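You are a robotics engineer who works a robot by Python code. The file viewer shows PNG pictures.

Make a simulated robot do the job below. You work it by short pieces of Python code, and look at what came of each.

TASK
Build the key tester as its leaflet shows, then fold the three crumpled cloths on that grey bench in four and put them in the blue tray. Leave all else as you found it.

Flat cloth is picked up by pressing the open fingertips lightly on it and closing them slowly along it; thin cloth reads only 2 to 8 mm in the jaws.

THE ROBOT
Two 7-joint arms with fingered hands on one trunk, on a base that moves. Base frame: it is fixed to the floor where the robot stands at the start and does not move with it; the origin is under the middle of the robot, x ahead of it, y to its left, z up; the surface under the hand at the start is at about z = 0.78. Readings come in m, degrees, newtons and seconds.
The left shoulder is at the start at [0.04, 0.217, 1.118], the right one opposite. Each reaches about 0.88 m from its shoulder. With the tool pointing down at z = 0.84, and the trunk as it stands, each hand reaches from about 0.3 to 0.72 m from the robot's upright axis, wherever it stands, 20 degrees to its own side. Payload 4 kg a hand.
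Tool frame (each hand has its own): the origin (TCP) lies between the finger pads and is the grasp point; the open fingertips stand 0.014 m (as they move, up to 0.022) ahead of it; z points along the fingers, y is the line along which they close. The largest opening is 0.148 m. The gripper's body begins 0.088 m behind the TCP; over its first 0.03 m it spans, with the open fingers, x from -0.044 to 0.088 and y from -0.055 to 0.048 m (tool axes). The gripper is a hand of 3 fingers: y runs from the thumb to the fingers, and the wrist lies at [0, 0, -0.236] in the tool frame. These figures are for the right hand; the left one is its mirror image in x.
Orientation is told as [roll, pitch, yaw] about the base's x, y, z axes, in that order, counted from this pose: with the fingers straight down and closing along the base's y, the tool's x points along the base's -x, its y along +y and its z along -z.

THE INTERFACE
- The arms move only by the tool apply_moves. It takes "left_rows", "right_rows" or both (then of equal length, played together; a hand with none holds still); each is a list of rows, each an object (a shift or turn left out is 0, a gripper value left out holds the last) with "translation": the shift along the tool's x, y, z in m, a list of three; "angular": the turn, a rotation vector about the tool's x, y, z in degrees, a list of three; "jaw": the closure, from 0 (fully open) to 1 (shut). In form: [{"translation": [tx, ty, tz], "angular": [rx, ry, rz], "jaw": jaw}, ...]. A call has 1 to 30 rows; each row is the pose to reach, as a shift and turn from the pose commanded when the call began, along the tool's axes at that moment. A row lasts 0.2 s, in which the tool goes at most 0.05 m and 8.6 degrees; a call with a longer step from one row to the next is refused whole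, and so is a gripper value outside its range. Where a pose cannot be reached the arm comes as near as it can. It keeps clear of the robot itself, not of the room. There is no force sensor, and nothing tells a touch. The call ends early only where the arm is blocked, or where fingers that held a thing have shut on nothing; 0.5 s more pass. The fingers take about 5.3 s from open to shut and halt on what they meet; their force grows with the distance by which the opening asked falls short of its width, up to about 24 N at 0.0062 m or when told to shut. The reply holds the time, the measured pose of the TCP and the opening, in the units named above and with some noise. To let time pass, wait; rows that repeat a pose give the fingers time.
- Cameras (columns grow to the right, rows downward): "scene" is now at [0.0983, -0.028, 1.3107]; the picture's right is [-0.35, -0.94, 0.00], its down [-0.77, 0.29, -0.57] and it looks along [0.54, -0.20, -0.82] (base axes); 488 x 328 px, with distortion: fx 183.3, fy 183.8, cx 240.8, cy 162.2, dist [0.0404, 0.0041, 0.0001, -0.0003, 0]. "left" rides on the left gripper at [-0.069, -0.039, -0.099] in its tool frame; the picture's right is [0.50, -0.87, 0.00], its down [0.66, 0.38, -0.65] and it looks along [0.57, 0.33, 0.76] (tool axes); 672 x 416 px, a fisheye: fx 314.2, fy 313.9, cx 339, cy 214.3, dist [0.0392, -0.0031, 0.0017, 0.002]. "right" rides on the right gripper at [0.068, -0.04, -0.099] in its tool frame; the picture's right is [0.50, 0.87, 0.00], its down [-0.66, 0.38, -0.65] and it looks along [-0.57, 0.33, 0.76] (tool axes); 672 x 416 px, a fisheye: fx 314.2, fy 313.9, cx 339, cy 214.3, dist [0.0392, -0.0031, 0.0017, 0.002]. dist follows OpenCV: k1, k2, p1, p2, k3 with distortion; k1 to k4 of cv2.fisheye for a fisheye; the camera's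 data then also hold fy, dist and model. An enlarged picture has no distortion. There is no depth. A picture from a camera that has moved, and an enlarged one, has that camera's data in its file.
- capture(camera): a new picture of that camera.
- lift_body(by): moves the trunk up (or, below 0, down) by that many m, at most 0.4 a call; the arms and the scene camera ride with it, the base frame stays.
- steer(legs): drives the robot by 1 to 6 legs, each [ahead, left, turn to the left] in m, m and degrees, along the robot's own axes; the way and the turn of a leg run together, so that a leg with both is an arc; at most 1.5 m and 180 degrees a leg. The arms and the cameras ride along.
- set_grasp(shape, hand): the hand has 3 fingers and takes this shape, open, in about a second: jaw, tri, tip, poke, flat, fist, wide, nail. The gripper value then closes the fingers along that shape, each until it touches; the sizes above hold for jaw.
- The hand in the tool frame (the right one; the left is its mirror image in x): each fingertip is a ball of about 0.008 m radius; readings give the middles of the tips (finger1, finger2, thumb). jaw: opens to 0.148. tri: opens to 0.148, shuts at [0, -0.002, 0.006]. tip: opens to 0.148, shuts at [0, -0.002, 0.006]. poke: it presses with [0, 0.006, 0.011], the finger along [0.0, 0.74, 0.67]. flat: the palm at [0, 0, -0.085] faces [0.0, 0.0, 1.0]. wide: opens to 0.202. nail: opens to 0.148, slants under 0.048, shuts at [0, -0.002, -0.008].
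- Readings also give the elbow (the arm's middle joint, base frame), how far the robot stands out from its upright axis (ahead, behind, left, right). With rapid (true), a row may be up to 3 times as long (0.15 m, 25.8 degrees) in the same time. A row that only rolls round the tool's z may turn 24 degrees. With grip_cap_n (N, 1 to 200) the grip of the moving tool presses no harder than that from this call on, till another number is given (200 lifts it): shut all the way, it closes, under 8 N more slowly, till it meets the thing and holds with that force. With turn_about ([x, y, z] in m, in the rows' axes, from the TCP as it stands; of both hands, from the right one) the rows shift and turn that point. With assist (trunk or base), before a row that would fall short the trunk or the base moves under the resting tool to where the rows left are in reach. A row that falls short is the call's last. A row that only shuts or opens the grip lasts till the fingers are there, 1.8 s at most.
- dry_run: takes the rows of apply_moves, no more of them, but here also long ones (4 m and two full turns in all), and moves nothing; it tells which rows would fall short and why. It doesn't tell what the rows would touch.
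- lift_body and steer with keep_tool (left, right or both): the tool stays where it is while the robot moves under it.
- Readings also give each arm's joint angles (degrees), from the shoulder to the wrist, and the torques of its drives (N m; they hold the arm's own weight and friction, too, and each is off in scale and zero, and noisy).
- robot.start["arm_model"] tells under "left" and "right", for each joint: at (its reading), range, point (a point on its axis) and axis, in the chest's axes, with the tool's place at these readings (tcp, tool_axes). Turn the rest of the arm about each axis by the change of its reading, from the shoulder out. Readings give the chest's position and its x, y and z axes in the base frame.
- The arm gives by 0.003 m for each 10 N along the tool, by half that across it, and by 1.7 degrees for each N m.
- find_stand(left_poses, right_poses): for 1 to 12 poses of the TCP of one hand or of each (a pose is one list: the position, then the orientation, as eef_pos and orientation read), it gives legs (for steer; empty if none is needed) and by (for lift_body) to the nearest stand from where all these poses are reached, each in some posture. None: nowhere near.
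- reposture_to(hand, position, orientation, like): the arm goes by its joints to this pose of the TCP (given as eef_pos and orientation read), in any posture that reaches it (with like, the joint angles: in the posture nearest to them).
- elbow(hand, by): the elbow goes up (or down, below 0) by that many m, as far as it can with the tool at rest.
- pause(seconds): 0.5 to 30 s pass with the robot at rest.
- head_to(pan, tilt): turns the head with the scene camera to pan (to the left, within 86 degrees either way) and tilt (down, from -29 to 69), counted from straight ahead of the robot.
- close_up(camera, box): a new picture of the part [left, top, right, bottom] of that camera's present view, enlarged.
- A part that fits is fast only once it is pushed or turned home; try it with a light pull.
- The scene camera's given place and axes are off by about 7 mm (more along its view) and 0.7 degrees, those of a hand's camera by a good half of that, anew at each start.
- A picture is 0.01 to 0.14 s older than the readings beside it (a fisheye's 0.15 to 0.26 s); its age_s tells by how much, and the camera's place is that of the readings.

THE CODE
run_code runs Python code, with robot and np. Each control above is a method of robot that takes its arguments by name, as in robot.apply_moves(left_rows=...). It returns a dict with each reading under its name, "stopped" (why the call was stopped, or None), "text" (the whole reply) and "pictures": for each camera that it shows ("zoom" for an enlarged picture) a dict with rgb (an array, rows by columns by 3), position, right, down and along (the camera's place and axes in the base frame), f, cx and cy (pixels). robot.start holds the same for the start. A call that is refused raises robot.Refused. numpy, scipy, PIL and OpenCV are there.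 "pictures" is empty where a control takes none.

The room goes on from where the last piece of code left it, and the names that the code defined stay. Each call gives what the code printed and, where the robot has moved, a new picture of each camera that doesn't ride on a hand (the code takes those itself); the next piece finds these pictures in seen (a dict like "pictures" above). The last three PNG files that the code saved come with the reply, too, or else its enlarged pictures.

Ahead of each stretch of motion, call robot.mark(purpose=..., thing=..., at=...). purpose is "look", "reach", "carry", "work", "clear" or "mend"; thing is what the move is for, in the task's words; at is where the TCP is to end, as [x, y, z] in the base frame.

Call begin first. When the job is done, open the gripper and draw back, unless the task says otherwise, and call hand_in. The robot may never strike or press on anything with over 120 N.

Request:
begin()

```text
The code runs in /workdir/runs/start0.
time: 0.0
left_eef_pos: [0.5615, 0.1637, 0.9864]
left_orientation: [0.1, 0.0, 0.0]
left_opening: 0.1479
left_shape: jaw
left_fingertips: [[-0.0706, 0.0408, 0.0055], [0.0718, 0.0413, 0.0058], [-0.0002, -0.0819, 0.0058]]
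left_joint angles: [105.1, 28.7, -95.8, 81.4, -115.1, 114.3, -75.3]
left_joint torques: [16.89, 0.43, 7.36, -2.69, -0.29, 0.01, -0.22]
left_elbow: [0.364, 0.366, 1.202]
right_eef_pos: [0.4197, -0.3103, 0.9416]
right_orientation: [0.1, 0.0, 0.0]
right_opening: 0.1479
right_shape: jaw
right_fingertips: [[0.0706, 0.0403, 0.0062], [-0.0713, 0.0405, 0.0059], [-0.0002, -0.0821, 0.0058]]
right_joint angles: [87.5, 60.8, -74.2, 117.8, -130.8, 128.3, 101.4]
right_joint torques: [12.33, 1.34, 6.08, 1.08, -0.05, 0.09, -0.11]
right_elbow: [0.243, -0.521, 1.117]
trunk travel left (down, up): [-0.288, 0.218]
robot x, y, heading: [-0.0014, 0.0016, 0.0]
stands out: [0.66, 0.28, 0.44, 0.59]
chest position: [0.0051, -0.0009, 1.117]
chest axes: [[1.0, 0.0, -0.0046], [0.0, 1.0, 0.0008], [0.0046, -0.0008, 1.0]]
head pan, tilt: [-20.4, 54.7]
at 0 s; pictures: scene
```

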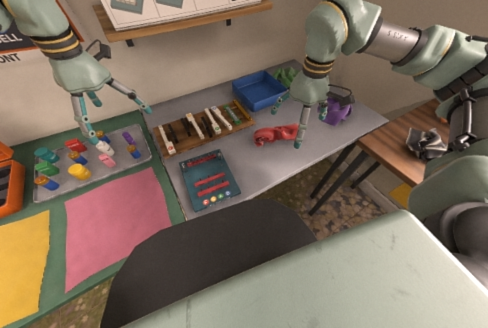

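```python
from PIL import Image
import cv2, json
print({k:(v if k not in('pictures','text') else '') for k,v in robot.start.items()})
def sv(p,name,scale=1):
    im=Image.fromarray(p['rgb'])
    if scale!=1: im=im.resize((int(im.width*scale),int(im.height*scale)),Image.LANCZOS)
    im.save(name)
r=robot.close_up(camera='scene',box=[130,80,280,220]); print(r['text']); sv(r['pictures']['zoom'],'a.png')
print({k:v for k,v in r['pictures']['zoom'].items() if k!='rgb'}, r['pictures']['zoom']['rgb'].shape)
r=robot.close_up(camera='scene',box=[80,0,280,80]); sv(r['pictures']['zoom'],'b.png')
r=robot.close_up(camera='scene',box=[220,50,400,180]); sv(r['pictures']['zoom'],'c.png')
```

```text
{'stopped': None, 'text': '', 'time': 0.0, 'left_eef_pos': [0.5615, 0.1637, 0.9864], 'left_orientation': [0.1, 0.0, 0.0], 'left_opening': 0.1479, 'left_shape': 'jaw', 'left_fingertips': [[-0.0706, 0.0408, 0.0055], [0.0718, 0.0413, 0.0058], [-0.0002, -0.0819, 0.0058]], 'left_joint angles': [105.1, 28.7, -95.8, 81.4, -115.1, 114.3, -75.3], 'left_joint torques': [16.89, 0.43, 7.36, -2.69, -0.29, 0.01, -0.22], 'left_elbow': [0.364, 0.366, 1.202], 'right_eef_pos': [0.4197, -0.3103, 0.9416], 'right_orientation': [0.1, 0.0, 0.0], 'right_opening': 0.1479, 'right_shape': 'jaw', 'right_fingertips': [[0.0706, 0.0403, 0.0062], [-0.0713, 0.0405, 0.0059], [-0.0002, -0.0821, 0.0058]], 'right_joint angles': [87.5, 60.8, -74.2, 117.8, -130.8, 128.3, 101.4], 'right_joint torques': [12.33, 1.34, 6.08, 1.08, -0.05, 0.09, -0.11], 'right_elbow': [0.243, -0.521, 1.117], 'trunk travel left (down, up)': [-0.288, 0.218], 'robot x, y, heading': [-0.0014, 0.0016, 0.0], 'stands out': [0.66, 0.28, 0.44, 0.59], 'chest position': [0.0051, -0.0009, 1.117], 'chest axes': [[1.0, 0.0, -0.0046], [0.0, 1.0, 0.0008], [0.0046, -0.0008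, 1.0]], 'head pan, tilt': [-20.4, 54.7], 'pictures': '', 'arm_model': {'left': {'at': [105.06, 28.73, -95.81, 81.4, -115.12, 114.28, -75.32], 'range': [[-66.0, 170.0], [-23.0, 147.0], [-147.0, 147.0], [2.0, 144.0], [-164.0, 164.0], [-164.0, 164.0], [-172.0, 172.0]], 'point': [[0.0349, 0.1473, 0.0009], [0.0349, 0.2175, 0.0008], [0.1276, 0.2702, 0.0262], [0.3585, 0.3669, 0.0862], [0.4355, 0.3148, 0.0986], [0.5505, 0.1655, 0.1107], [0.551, 0.1654, 0.0557]], 'axis': [[0.0, -1.0, 0.0008], [-0.2643, 0.0008, 0.9644], [-0.8457, -0.4809, -0.2314], [0.216, 0.0879, -0.9724], [-0.6089, 0.7907, -0.0638], [0.2145, 0.8382, 0.5014], [-0.0084, 0.0007, 1.0]], 'slides': [False, False, False, False, False, False, False], 'tcp': [0.5525, 0.1653, -0.125], 'tool_axes': [[-1.0, -0.0009, -0.0084], [-0.0009, 1.0, -0.0007], [0.0084, -0.0007, -1.0]]}, 'right': {'at': [87.47, 60.84, -74.21, 117.79, -130.76, 128.33, 101.4], 'range': [[-66.0, 170.0], [-23.0, 147.0], [-147.0, 147.0], [2.0, 144.0], [-164.0, 164.0], [-164.0, 164.0], [-172.0, 172.0]], 'point': [[0.0349, -0.1455, 0.0011], [0.0349, -0.2156, 0.0012], [0.0883, -0.3113, -0.0009], [0.2383, -0.5205, 0.0015], [0.3098, -0.4641, 0.0239], [0.4091, -0.3088, 0.0654], [0.4095, -0.3088, 0.0104]], 'axis': [[0.0, -1.0, 0.0008], [-0.0396, -0.0008, -0.9992], [0.4869, -0.8733, -0.0186], [-0.1994, -0.1318, 0.971], [0.5253, 0.8221, 0.2195], [-0.167, 0.849, -0.5013], [0.0084, 0.0003, -1.0]], 'slides': [False, False, False, False, False, False, False], 'tcp': [0.4111, -0.3087, -0.1703], 'tool_axes': [[-1.0, -0.0001, -0.0084], [-0.0002, 1.0, 0.0003], [0.0084, 0.0003, -1.0]]}}}
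2.37 times; it has an f, cx and cy of its own
{'position': array([ 0.0983, -0.028 ,  1.3107]), 'right': array([-3.489e-01, -9.371e-01,  8.000e-04]), 'down': array([-0.7671,  0.2851, -0.5747]), 'along': array([ 0.5384, -0.2012, -0.8183]), 'f': 433.6, 'cx': 326.6, 'cy': 191.9, 'age_s': 0.019} (327, 488, 3)
at 0 s; pictures: a.png, b.png, c.png
```

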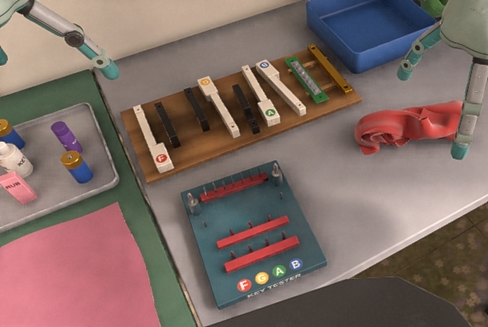

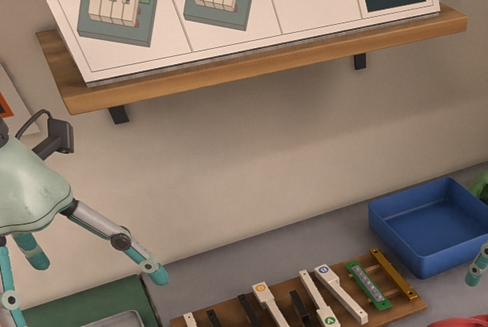

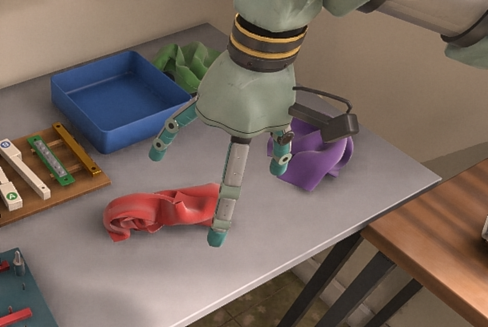

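```python
robot.mark(purpose='look',thing='leaflet',at=[0.5615,0.1637,0.9864])
r=robot.head_to(pan=-8,tilt=12); print(r['text'])
```

```text
time: 1.5
left_eef_pos: [0.5613, 0.1639, 0.9862]
left_orientation: [0.1, 0.1, 0.1]
left_opening: 0.1479
left_shape: jaw
left_fingertips: [[-0.0706, 0.0408, 0.0055], [0.0718, 0.0413, 0.0058], [-0.0002, -0.0819, 0.0058]]
left_joint angles: [105.1, 28.7, -95.8, 81.4, -115.1, 114.3, -75.3]
left_joint torques: [16.59, 0.35, 7.35, -3.12, -0.26, -0.05, -0.23]
left_elbow: [0.364, 0.366, 1.202]
right_eef_pos: [0.4193, -0.3099, 0.9417]
right_orientation: [0.2, 0.1, 0.0]
right_opening: 0.1479
right_shape: jaw
right_fingertips: [[0.0706, 0.0403, 0.0062], [-0.0713, 0.0405, 0.0059], [-0.0002, -0.0821, 0.0058]]
right_joint angles: [87.5, 60.8, -74.2, 117.8, -130.7, 128.4, 101.4]
right_joint torques: [12.33, 0.8, 6.11, 0.72, -0.06, 0.08, -0.05]
right_elbow: [0.243, -0.521, 1.117]
trunk travel left (down, up): [-0.288, 0.218]
robot x, y, heading: [-0.0014, 0.0016, 0.0]
stands out: [0.66, 0.28, 0.44, 0.59]
chest position: [0.0051, -0.0009, 1.117]
chest axes: [[1.0, 0.0, -0.0046], [0.0, 1.0, 0.0008], [0.0046, -0.0008, 1.0]]
head pan, tilt: [-8.1, 11.9]
at 2 s; pictures: scene
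```

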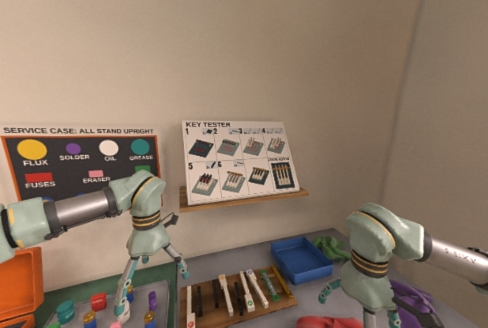

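```python
def zoom(cam,box,name,s=2):
    r=robot.close_up(camera=cam,box=box); p=r['pictures']['zoom']; sv(p,name,s); print(r['text'].split('\n')[0]); return p
zoom('scene',[175,115,305,205],'a.png')
zoom('scene',[178,120,248,165],'b.png')
zoom('scene',[230,120,300,165],'c.png')
```

```text
3.66 times; it has an f, cx and cy of its own
7.01 times; it has an f, cx and cy of its own
7.00 times; it has an f, cx and cy of its own
at 2 s; pictures: a.png, b.png, c.png
```

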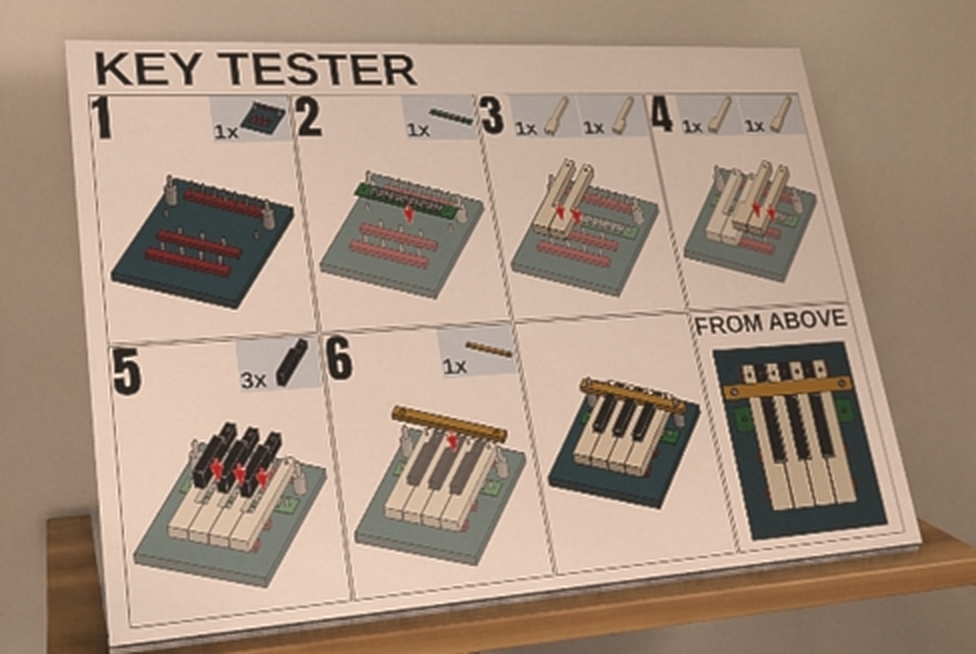

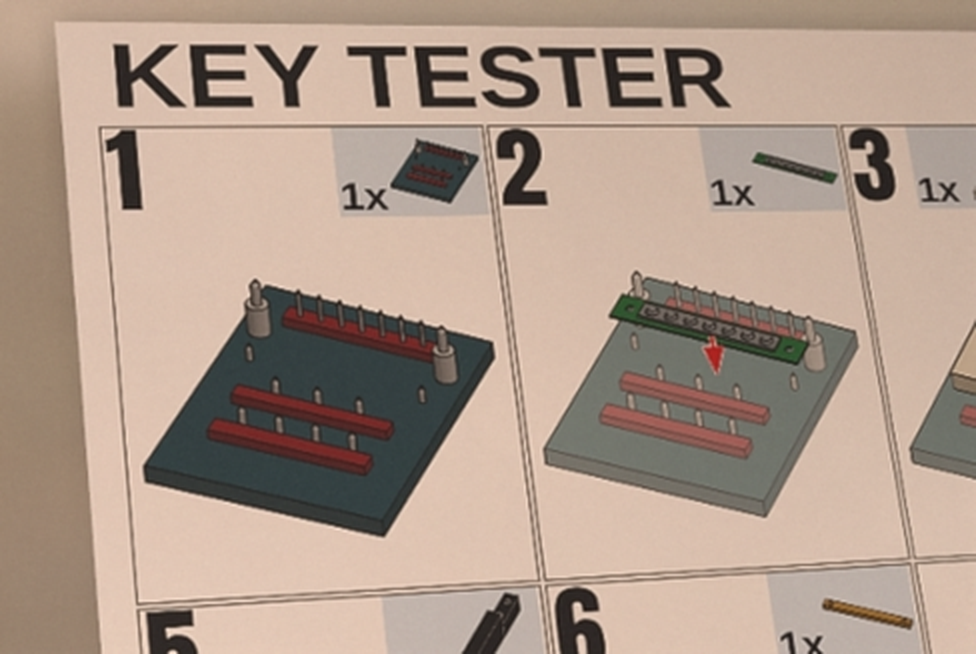

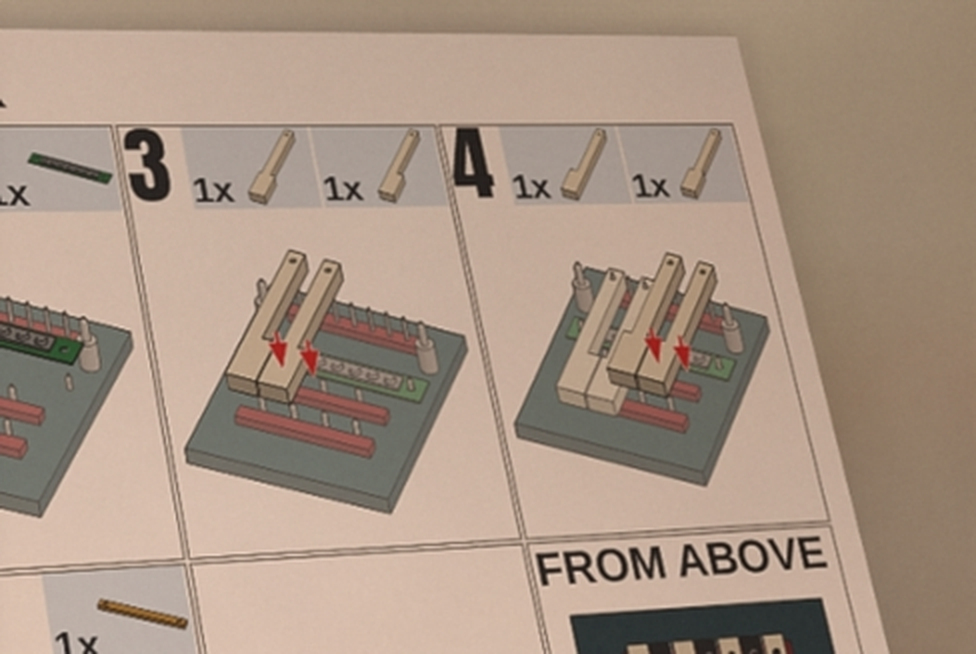

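```python
zoom('scene',[182,155,252,202],'a.png')
zoom('scene',[238,150,308,197],'b.png')
```

```text
7.00 times; it has an f, cx and cy of its own
7.00 times; it has an f, cx and cy of its own
at 2 s; pictures: a.png, b.png
```

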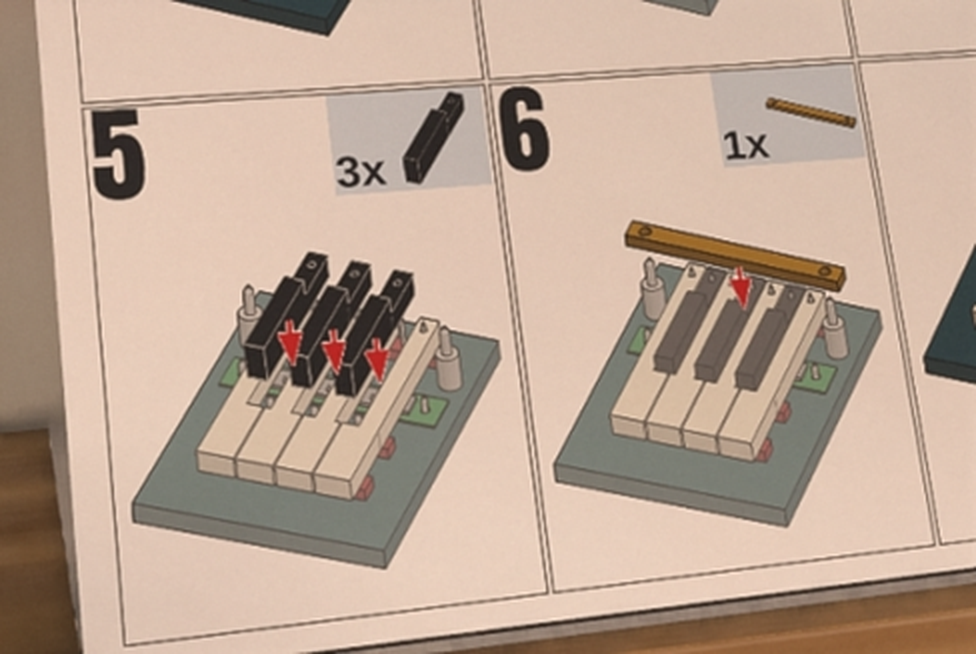

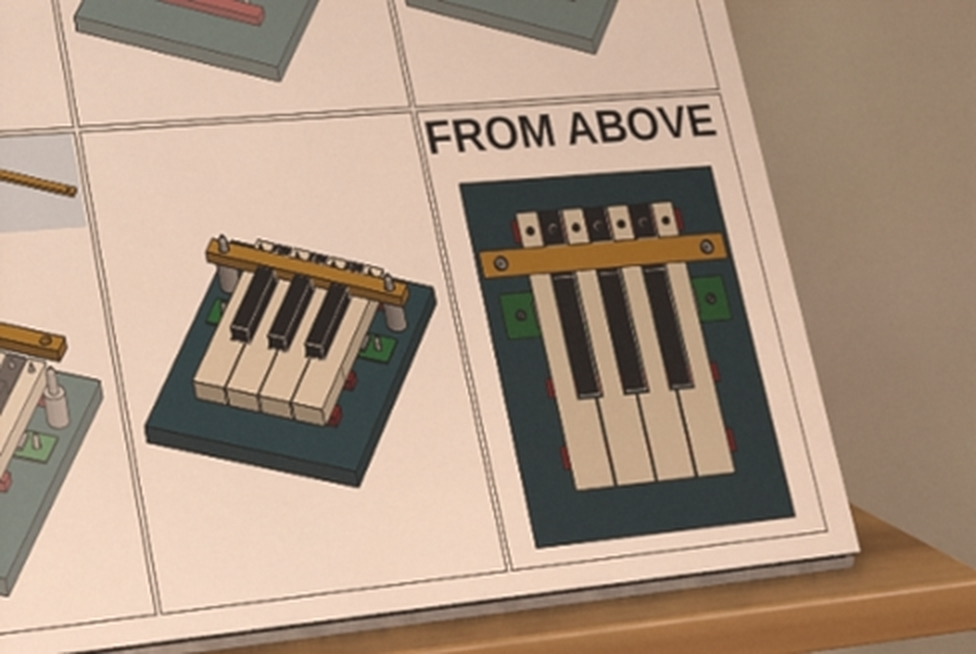

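```python
robot.mark(purpose='look',thing='key tester and its parts',at=[0.4197,-0.3103,0.9416])
r=robot.head_to(pan=-12,tilt=48)
S0=robot.capture(camera='scene')['pictures']['scene']
print({k:v for k,v in S0.items() if k!='rgb'})
sv(S0,'a.png',2)
for c,n in(('left','b.png'),('right','c.png')):
    p=robot.capture(camera=c)['pictures'][c]; sv(p,n,1.5); print({k:v for k,v in p.items() if k!='rgb'})
    globals()['H0'+c]=p
```

```text
{'position': array([ 0.1086, -0.0185,  1.32  ]), 'right': array([-2.073e-01, -9.783e-01,  2.000e-04]), 'down': array([-0.7297,  0.1545, -0.6661]), 'along': array([ 0.6516, -0.1382, -0.7459]), 'f': 183.3, 'cx': 240.8, 'cy': 162.2, 'fy': 183.8, 'dist': array([ 0.0404,  0.0041,  0.0001, -0.0003,  0.    ]), 'model': 'radial', 'age_s': 0.035}
{'position': array([0.6306, 0.1248, 1.0853]), 'right': array([-0.4995, -0.8663, -0.0021]), 'down': array([-0.6551,  0.3762,  0.6552]), 'along': array([-0.5668,  0.3288, -0.7555]), 'f': 314.2, 'cx': 339.0, 'cy': 214.3, 'fy': 313.9, 'dist': array([ 0.0392, -0.0031,  0.0017,  0.002 ]), 'model': 'fisheye', 'age_s': 0.196}
{'position': array([ 0.3515, -0.3497,  1.0409]), 'right': array([-0.4996,  0.8663,  0.0035]), 'down': array([0.656 , 0.3758, 0.6546]), 'along': array([ 0.5657,  0.3292, -0.756 ]), 'f': 314.2, 'cx': 339.0, 'cy': 214.3, 'fy': 313.9, 'dist': array([ 0.0392, -0.0031,  0.0017,  0.002 ]), 'model': 'fisheye', 'age_s': 0.233}
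at 3 s; pictures: scene, a.png, b.png, c.png
```

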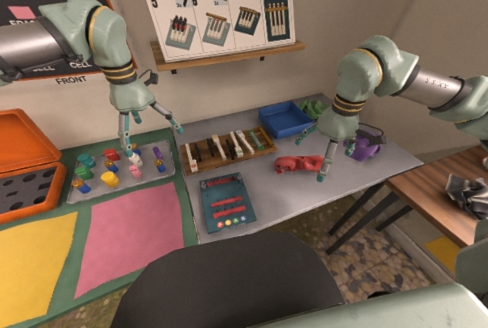

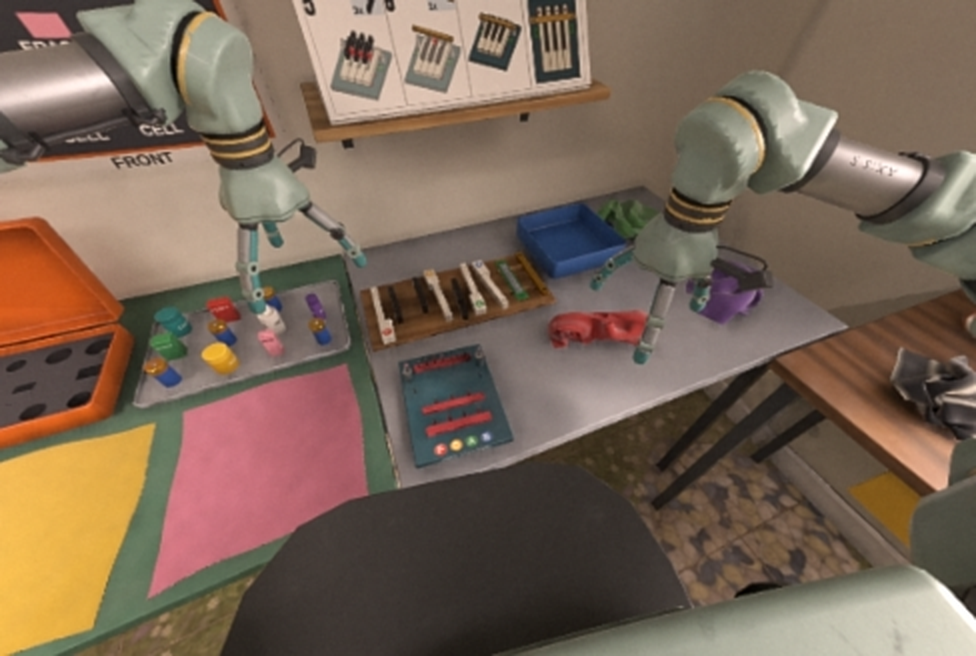

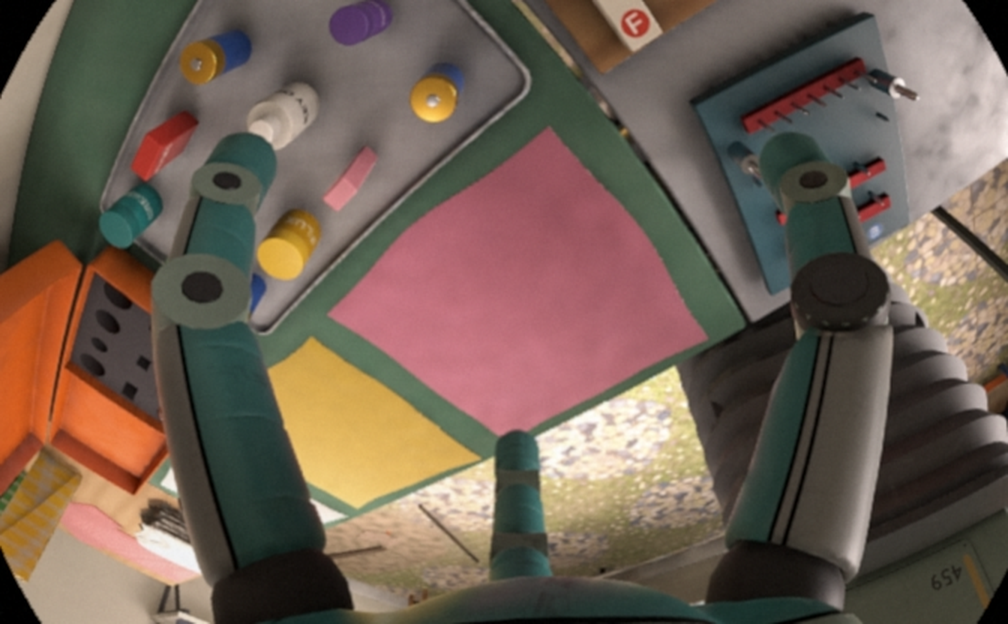

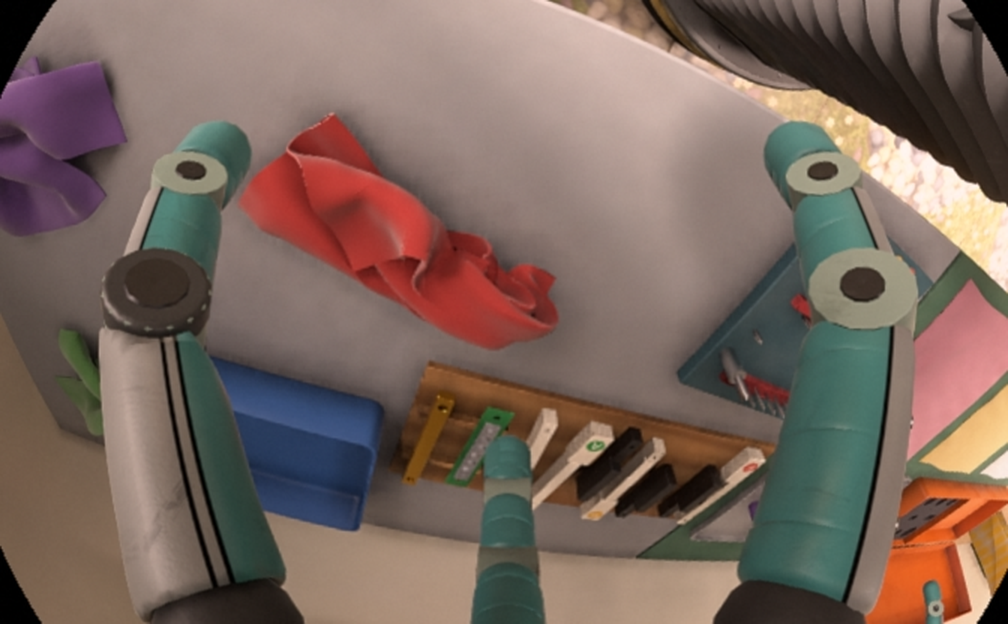

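```python
from scipy.spatial.transform import Rotation as Rot
from scipy.optimize import least_squares
from PIL import ImageDraw
np.set_printoptions(precision=4,suppress=True,linewidth=150)
def camR(p):
    R=np.array([p['right'],p['down'],p['along']],float).T
    u,_,vt=np.linalg.svd(R); return u@vt
def ray(p,uv):
    uv=np.atleast_2d(np.array(uv,float)); f=p['f']; fy=p.get('fy',f)
    K=np.array([[f,0,p['cx']],[0,fy,p['cy']],[0,0,1.]])
    m=p.get('model')
    if m=='fisheye':
        x=(uv[:,0]-p['cx'])/f; y=(uv[:,1]-p['cy'])/fy; td=np.hypot(x,y)+1e-12; t=td.copy(); k=p['dist']
        for _ in range(20): t=td/(1+k[0]*t**2+k[1]*t**4+k[2]*t**6+k[3]*t**8)
        d=np.c_[np.sin(t)*x/td,np.sin(t)*y/td,np.cos(t)]
    elif m:
        n=cv2.undistortPoints(uv[:,None,:],K,np.array(p['dist']))[:,0]; d=np.c_[n,np.ones(len(n))]
    else:
        d=np.c_[(uv[:,0]-p['cx'])/f,(uv[:,1]-p['cy'])/fy,np.ones(len(uv))]
    d=d@camR(p).T
    return d/np.linalg.norm(d,axis=1,keepdims=True)
def proj(p,P):
    P=np.atleast_2d(np.array(P,float)); c=(P-p['position'])@camR(p); f=p['f']; fy=p.get('fy',f); m=p.get('model')
    if m=='fisheye':
        r=np.hypot(c[:,0],c[:,1])+1e-12; t=np.arctan2(r,c[:,2]); k=p['dist']; td=t*(1+k[0]*t**2+k[1]*t**4+k[2]*t**6+k[3]*t**8)
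        x=td*c[:,0]/r; y=td*c[:,1]/r
    else:
        z=np.maximum(c[:,2],1e-4); x=c[:,0]/z; y=c[:,1]/z
        if m:
            k1,k2,p1,p2,k3=p['dist']; r2=x*x+y*y; g=1+k1*r2+k2*r2**2+k3*r2**3
            x,y=x*g+2*p1*x*y+p2*(r2+2*x*x), y*g+p1*(r2+2*y*y)+2*p2*x*y
    return np.c_[f*x+p['cx'],fy*y+p['cy']]
def onz(p,uv,z):
    d=ray(p,uv); t=(z-p['position'][2])/d[:,2]; return p['position']+d*t[:,None]
def tri(obs):
    A=np.zeros((3,3)); b=np.zeros(3)
    for p,uv in obs:
        d=ray(p,uv)[0]; M=np.eye(3)-np.outer(d,d); A+=M; b+=M@p['position']
    X=np.linalg.solve(A,b); e=[np.linalg.norm(np.cross(ray(p,uv)[0],X-p['position'])) for p,uv in obs]
    return X,np.array(e)
def top(p,xr,yr,z,res,name=None,grid=0.05):
    # top view: picture up = +x, picture left = +y
    xs=np.arange(xr[1],xr[0],-res); ys=np.arange(yr[1],yr[0],-res)
    X,Y=np.meshgrid(xs,ys,indexing='ij'); uv=proj(p,np.c_[X.ravel(),Y.ravel(),np.full(X.size,z)]).astype(np.float32)
    im=cv2.remap(p['rgb'],uv[:,0].reshape(X.shape),uv[:,1].reshape(X.shape),cv2.INTER_CUBIC)
    if name:
        I=Image.fromarray(im); d=ImageDraw.Draw(I,'RGBA')
        if grid:
            for x in np.arange(np.ceil(xr[0]/grid)*grid,xr[1],grid):
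                v=(xr[1]-x)/res; d.line([(0,v),(I.width,v)],fill=(255,255,0,70)); d.text((2,v-10),'%.3f'%x,fill=(255,255,0,255))
            for y in np.arange(np.ceil(yr[0]/grid)*grid,yr[1],grid):
                u=(yr[1]-y)/res; d.line([(u,0),(u,I.height)],fill=(255,255,0,70)); d.text((u+2,2),'%.3f'%y,fill=(255,255,0,255))
        I.save(name)
    return im
Zt=zoom('scene',[185,168,275,238],'a.png')
Zr1=zoom('scene',[172,122,242,180],'b.png')
Zr2=zoom('scene',[215,118,285,172],'c.png')
```

```text
4.73 times; it has an f, cx and cy of its own
5.67 times; it has an f, cx and cy of its own
6.09 times; it has an f, cx and cy of its own
at 3 s; pictures: a.png, b.png, c.png
```

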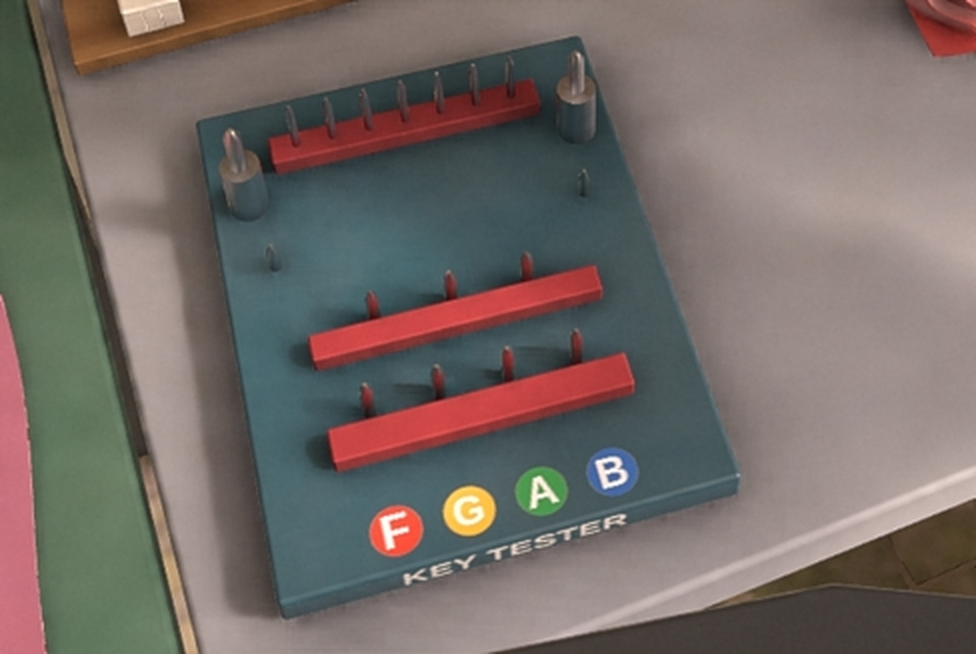

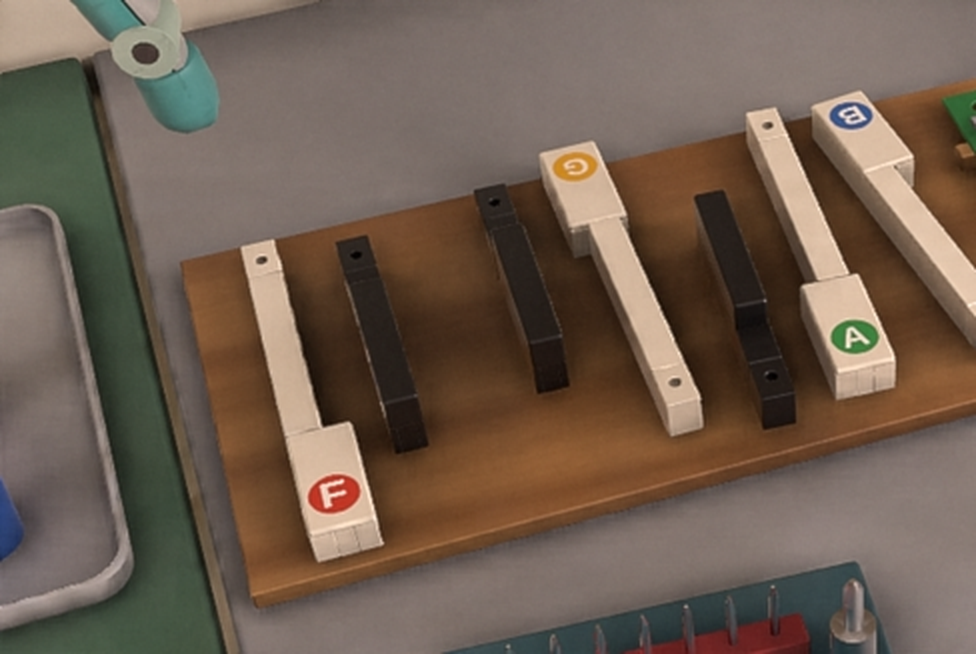

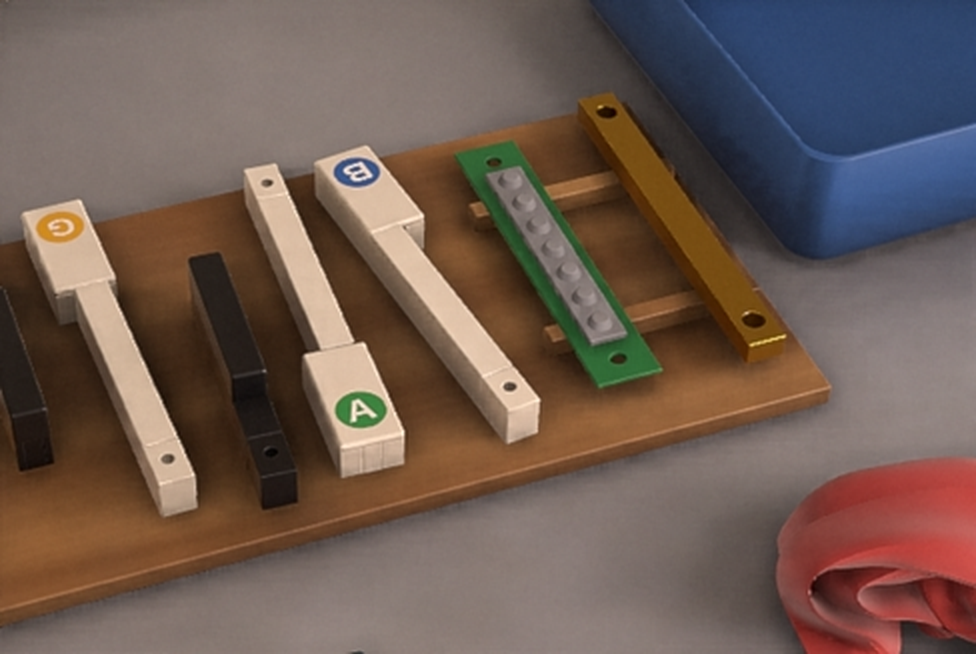

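```python
top(S0,(0.2,0.95),(-0.85,0.25),0.78,0.001,'a.png')
top(Zt,(0.32,0.60),(-0.16,0.08),0.792,0.0003,'b.png',0.02)
Zr=robot.close_up(camera='scene',box=[172,118,285,182])['pictures']['zoom']
top(Zr,(0.55,0.78),(-0.34,0.08),0.805,0.0004,'c.png',0.02)
```

```text
at 3 s; pictures: a.png, b.png, c.png
```

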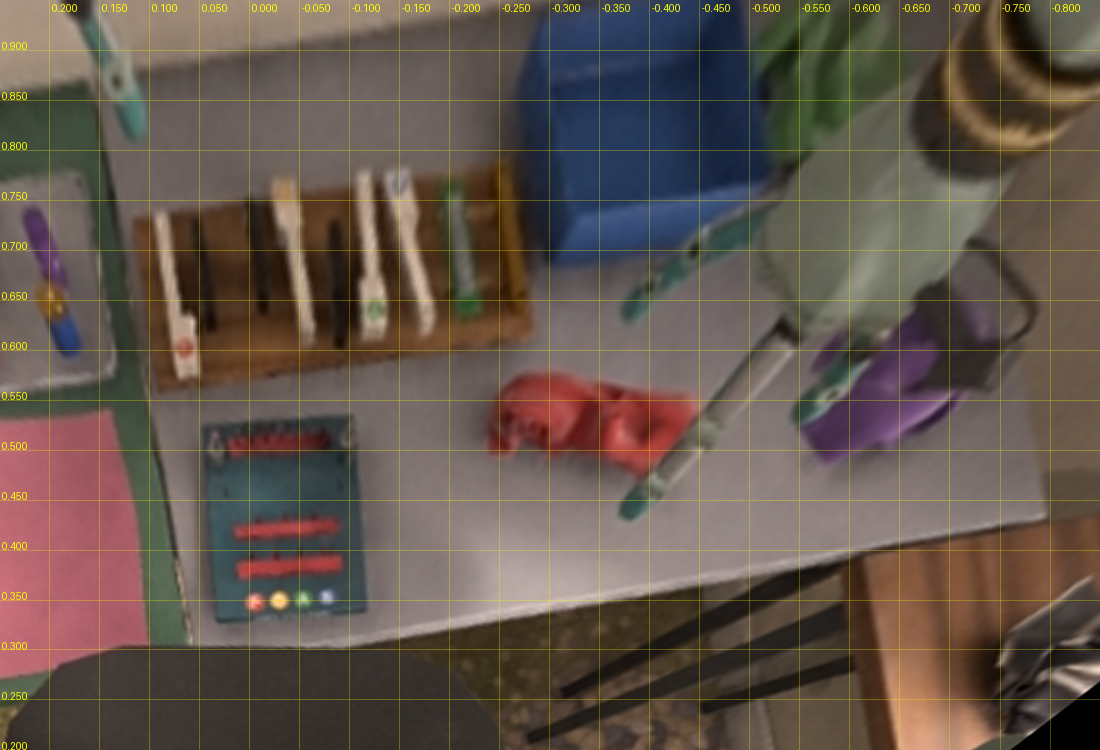

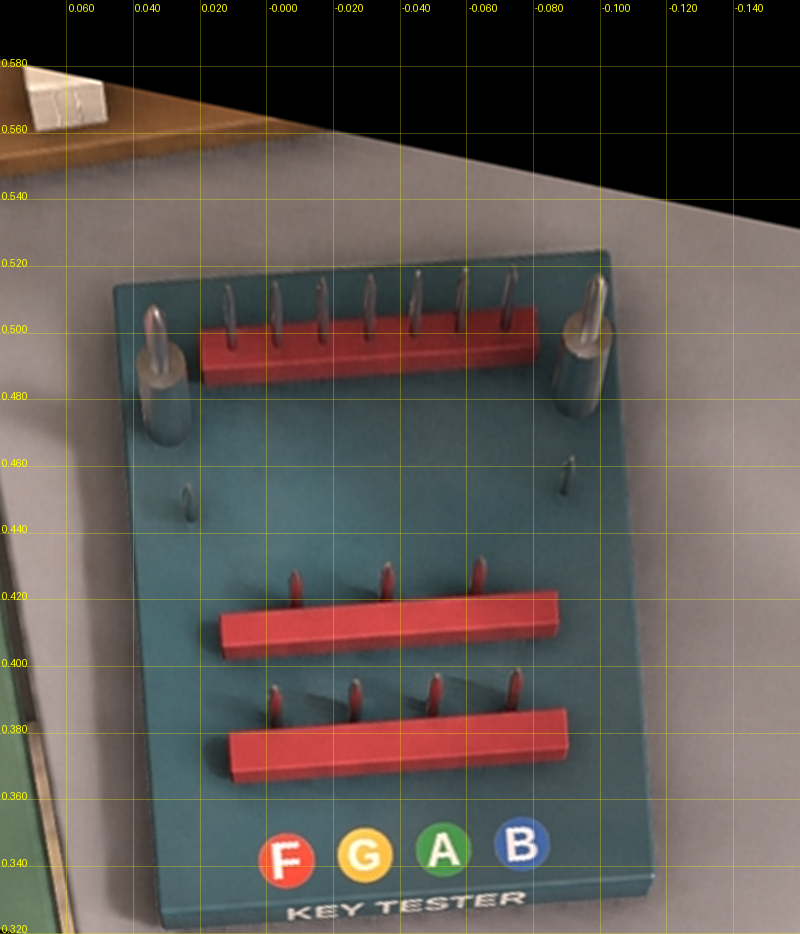

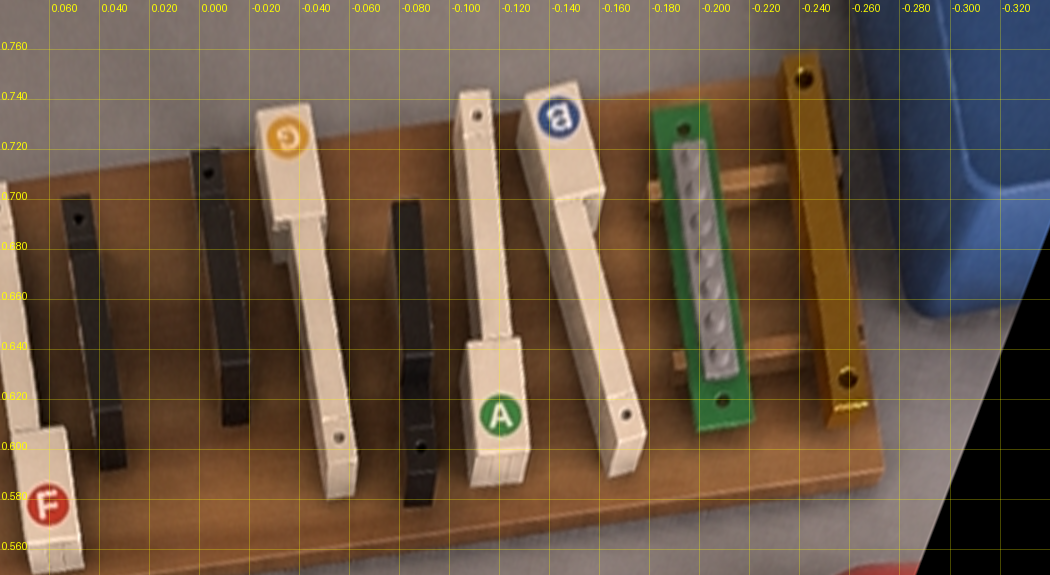

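```python
# wall plane from the bench's back edge
e=onz(S0,np.array([[345,253],[520,213],[643,186]])/2,0.78); print(e)
d=e[2]-e[0]; d/=np.linalg.norm(d); n=np.array([-d[1],d[0],0]); print('n',n,np.degrees(np.arctan2(n[1],n[0])))
for gap in(0,0.03):
    r_=ray(S0,[301/2,84/2])[0]; t=((e[0]+gap*n-S0['position'])@n)/(r_@n); B=S0['position']+t*r_; print('shelf back-left',B)
    print(onz(S0,np.array([[315,132],[610,90]])/2,B[2]))
ZL0=zoom('left',[440,0,640,210],'a.png')
ZR0=zoom('right',[250,230,400,350],'b.png')
ZR1=zoom('right',[340,260,530,360],'c.png')
```

```text
[[ 0.8685  0.151   0.78  ]
 [ 0.9513 -0.3029  0.78  ]
 [ 1.0109 -0.6912  0.78  ]]
n [0.986  0.1668 0.    ] 9.599538046660975
shelf back-left [0.8725 0.1275 1.1177]
[[ 0.6688  0.0908  1.1177]
 [ 0.7442 -0.3683  1.1177]]
shelf back-left [0.902  0.1331 1.1098]
[[ 0.6904  0.0951  1.1098]
 [ 0.7687 -0.3818  1.1098]]
1.59 times; it has an f, cx and cy of its own
4.14 times; it has an f, cx and cy of its own
2.91 times; it has an f, cx and cy of its own
at 3 s; pictures: a.png, b.png, c.png
```

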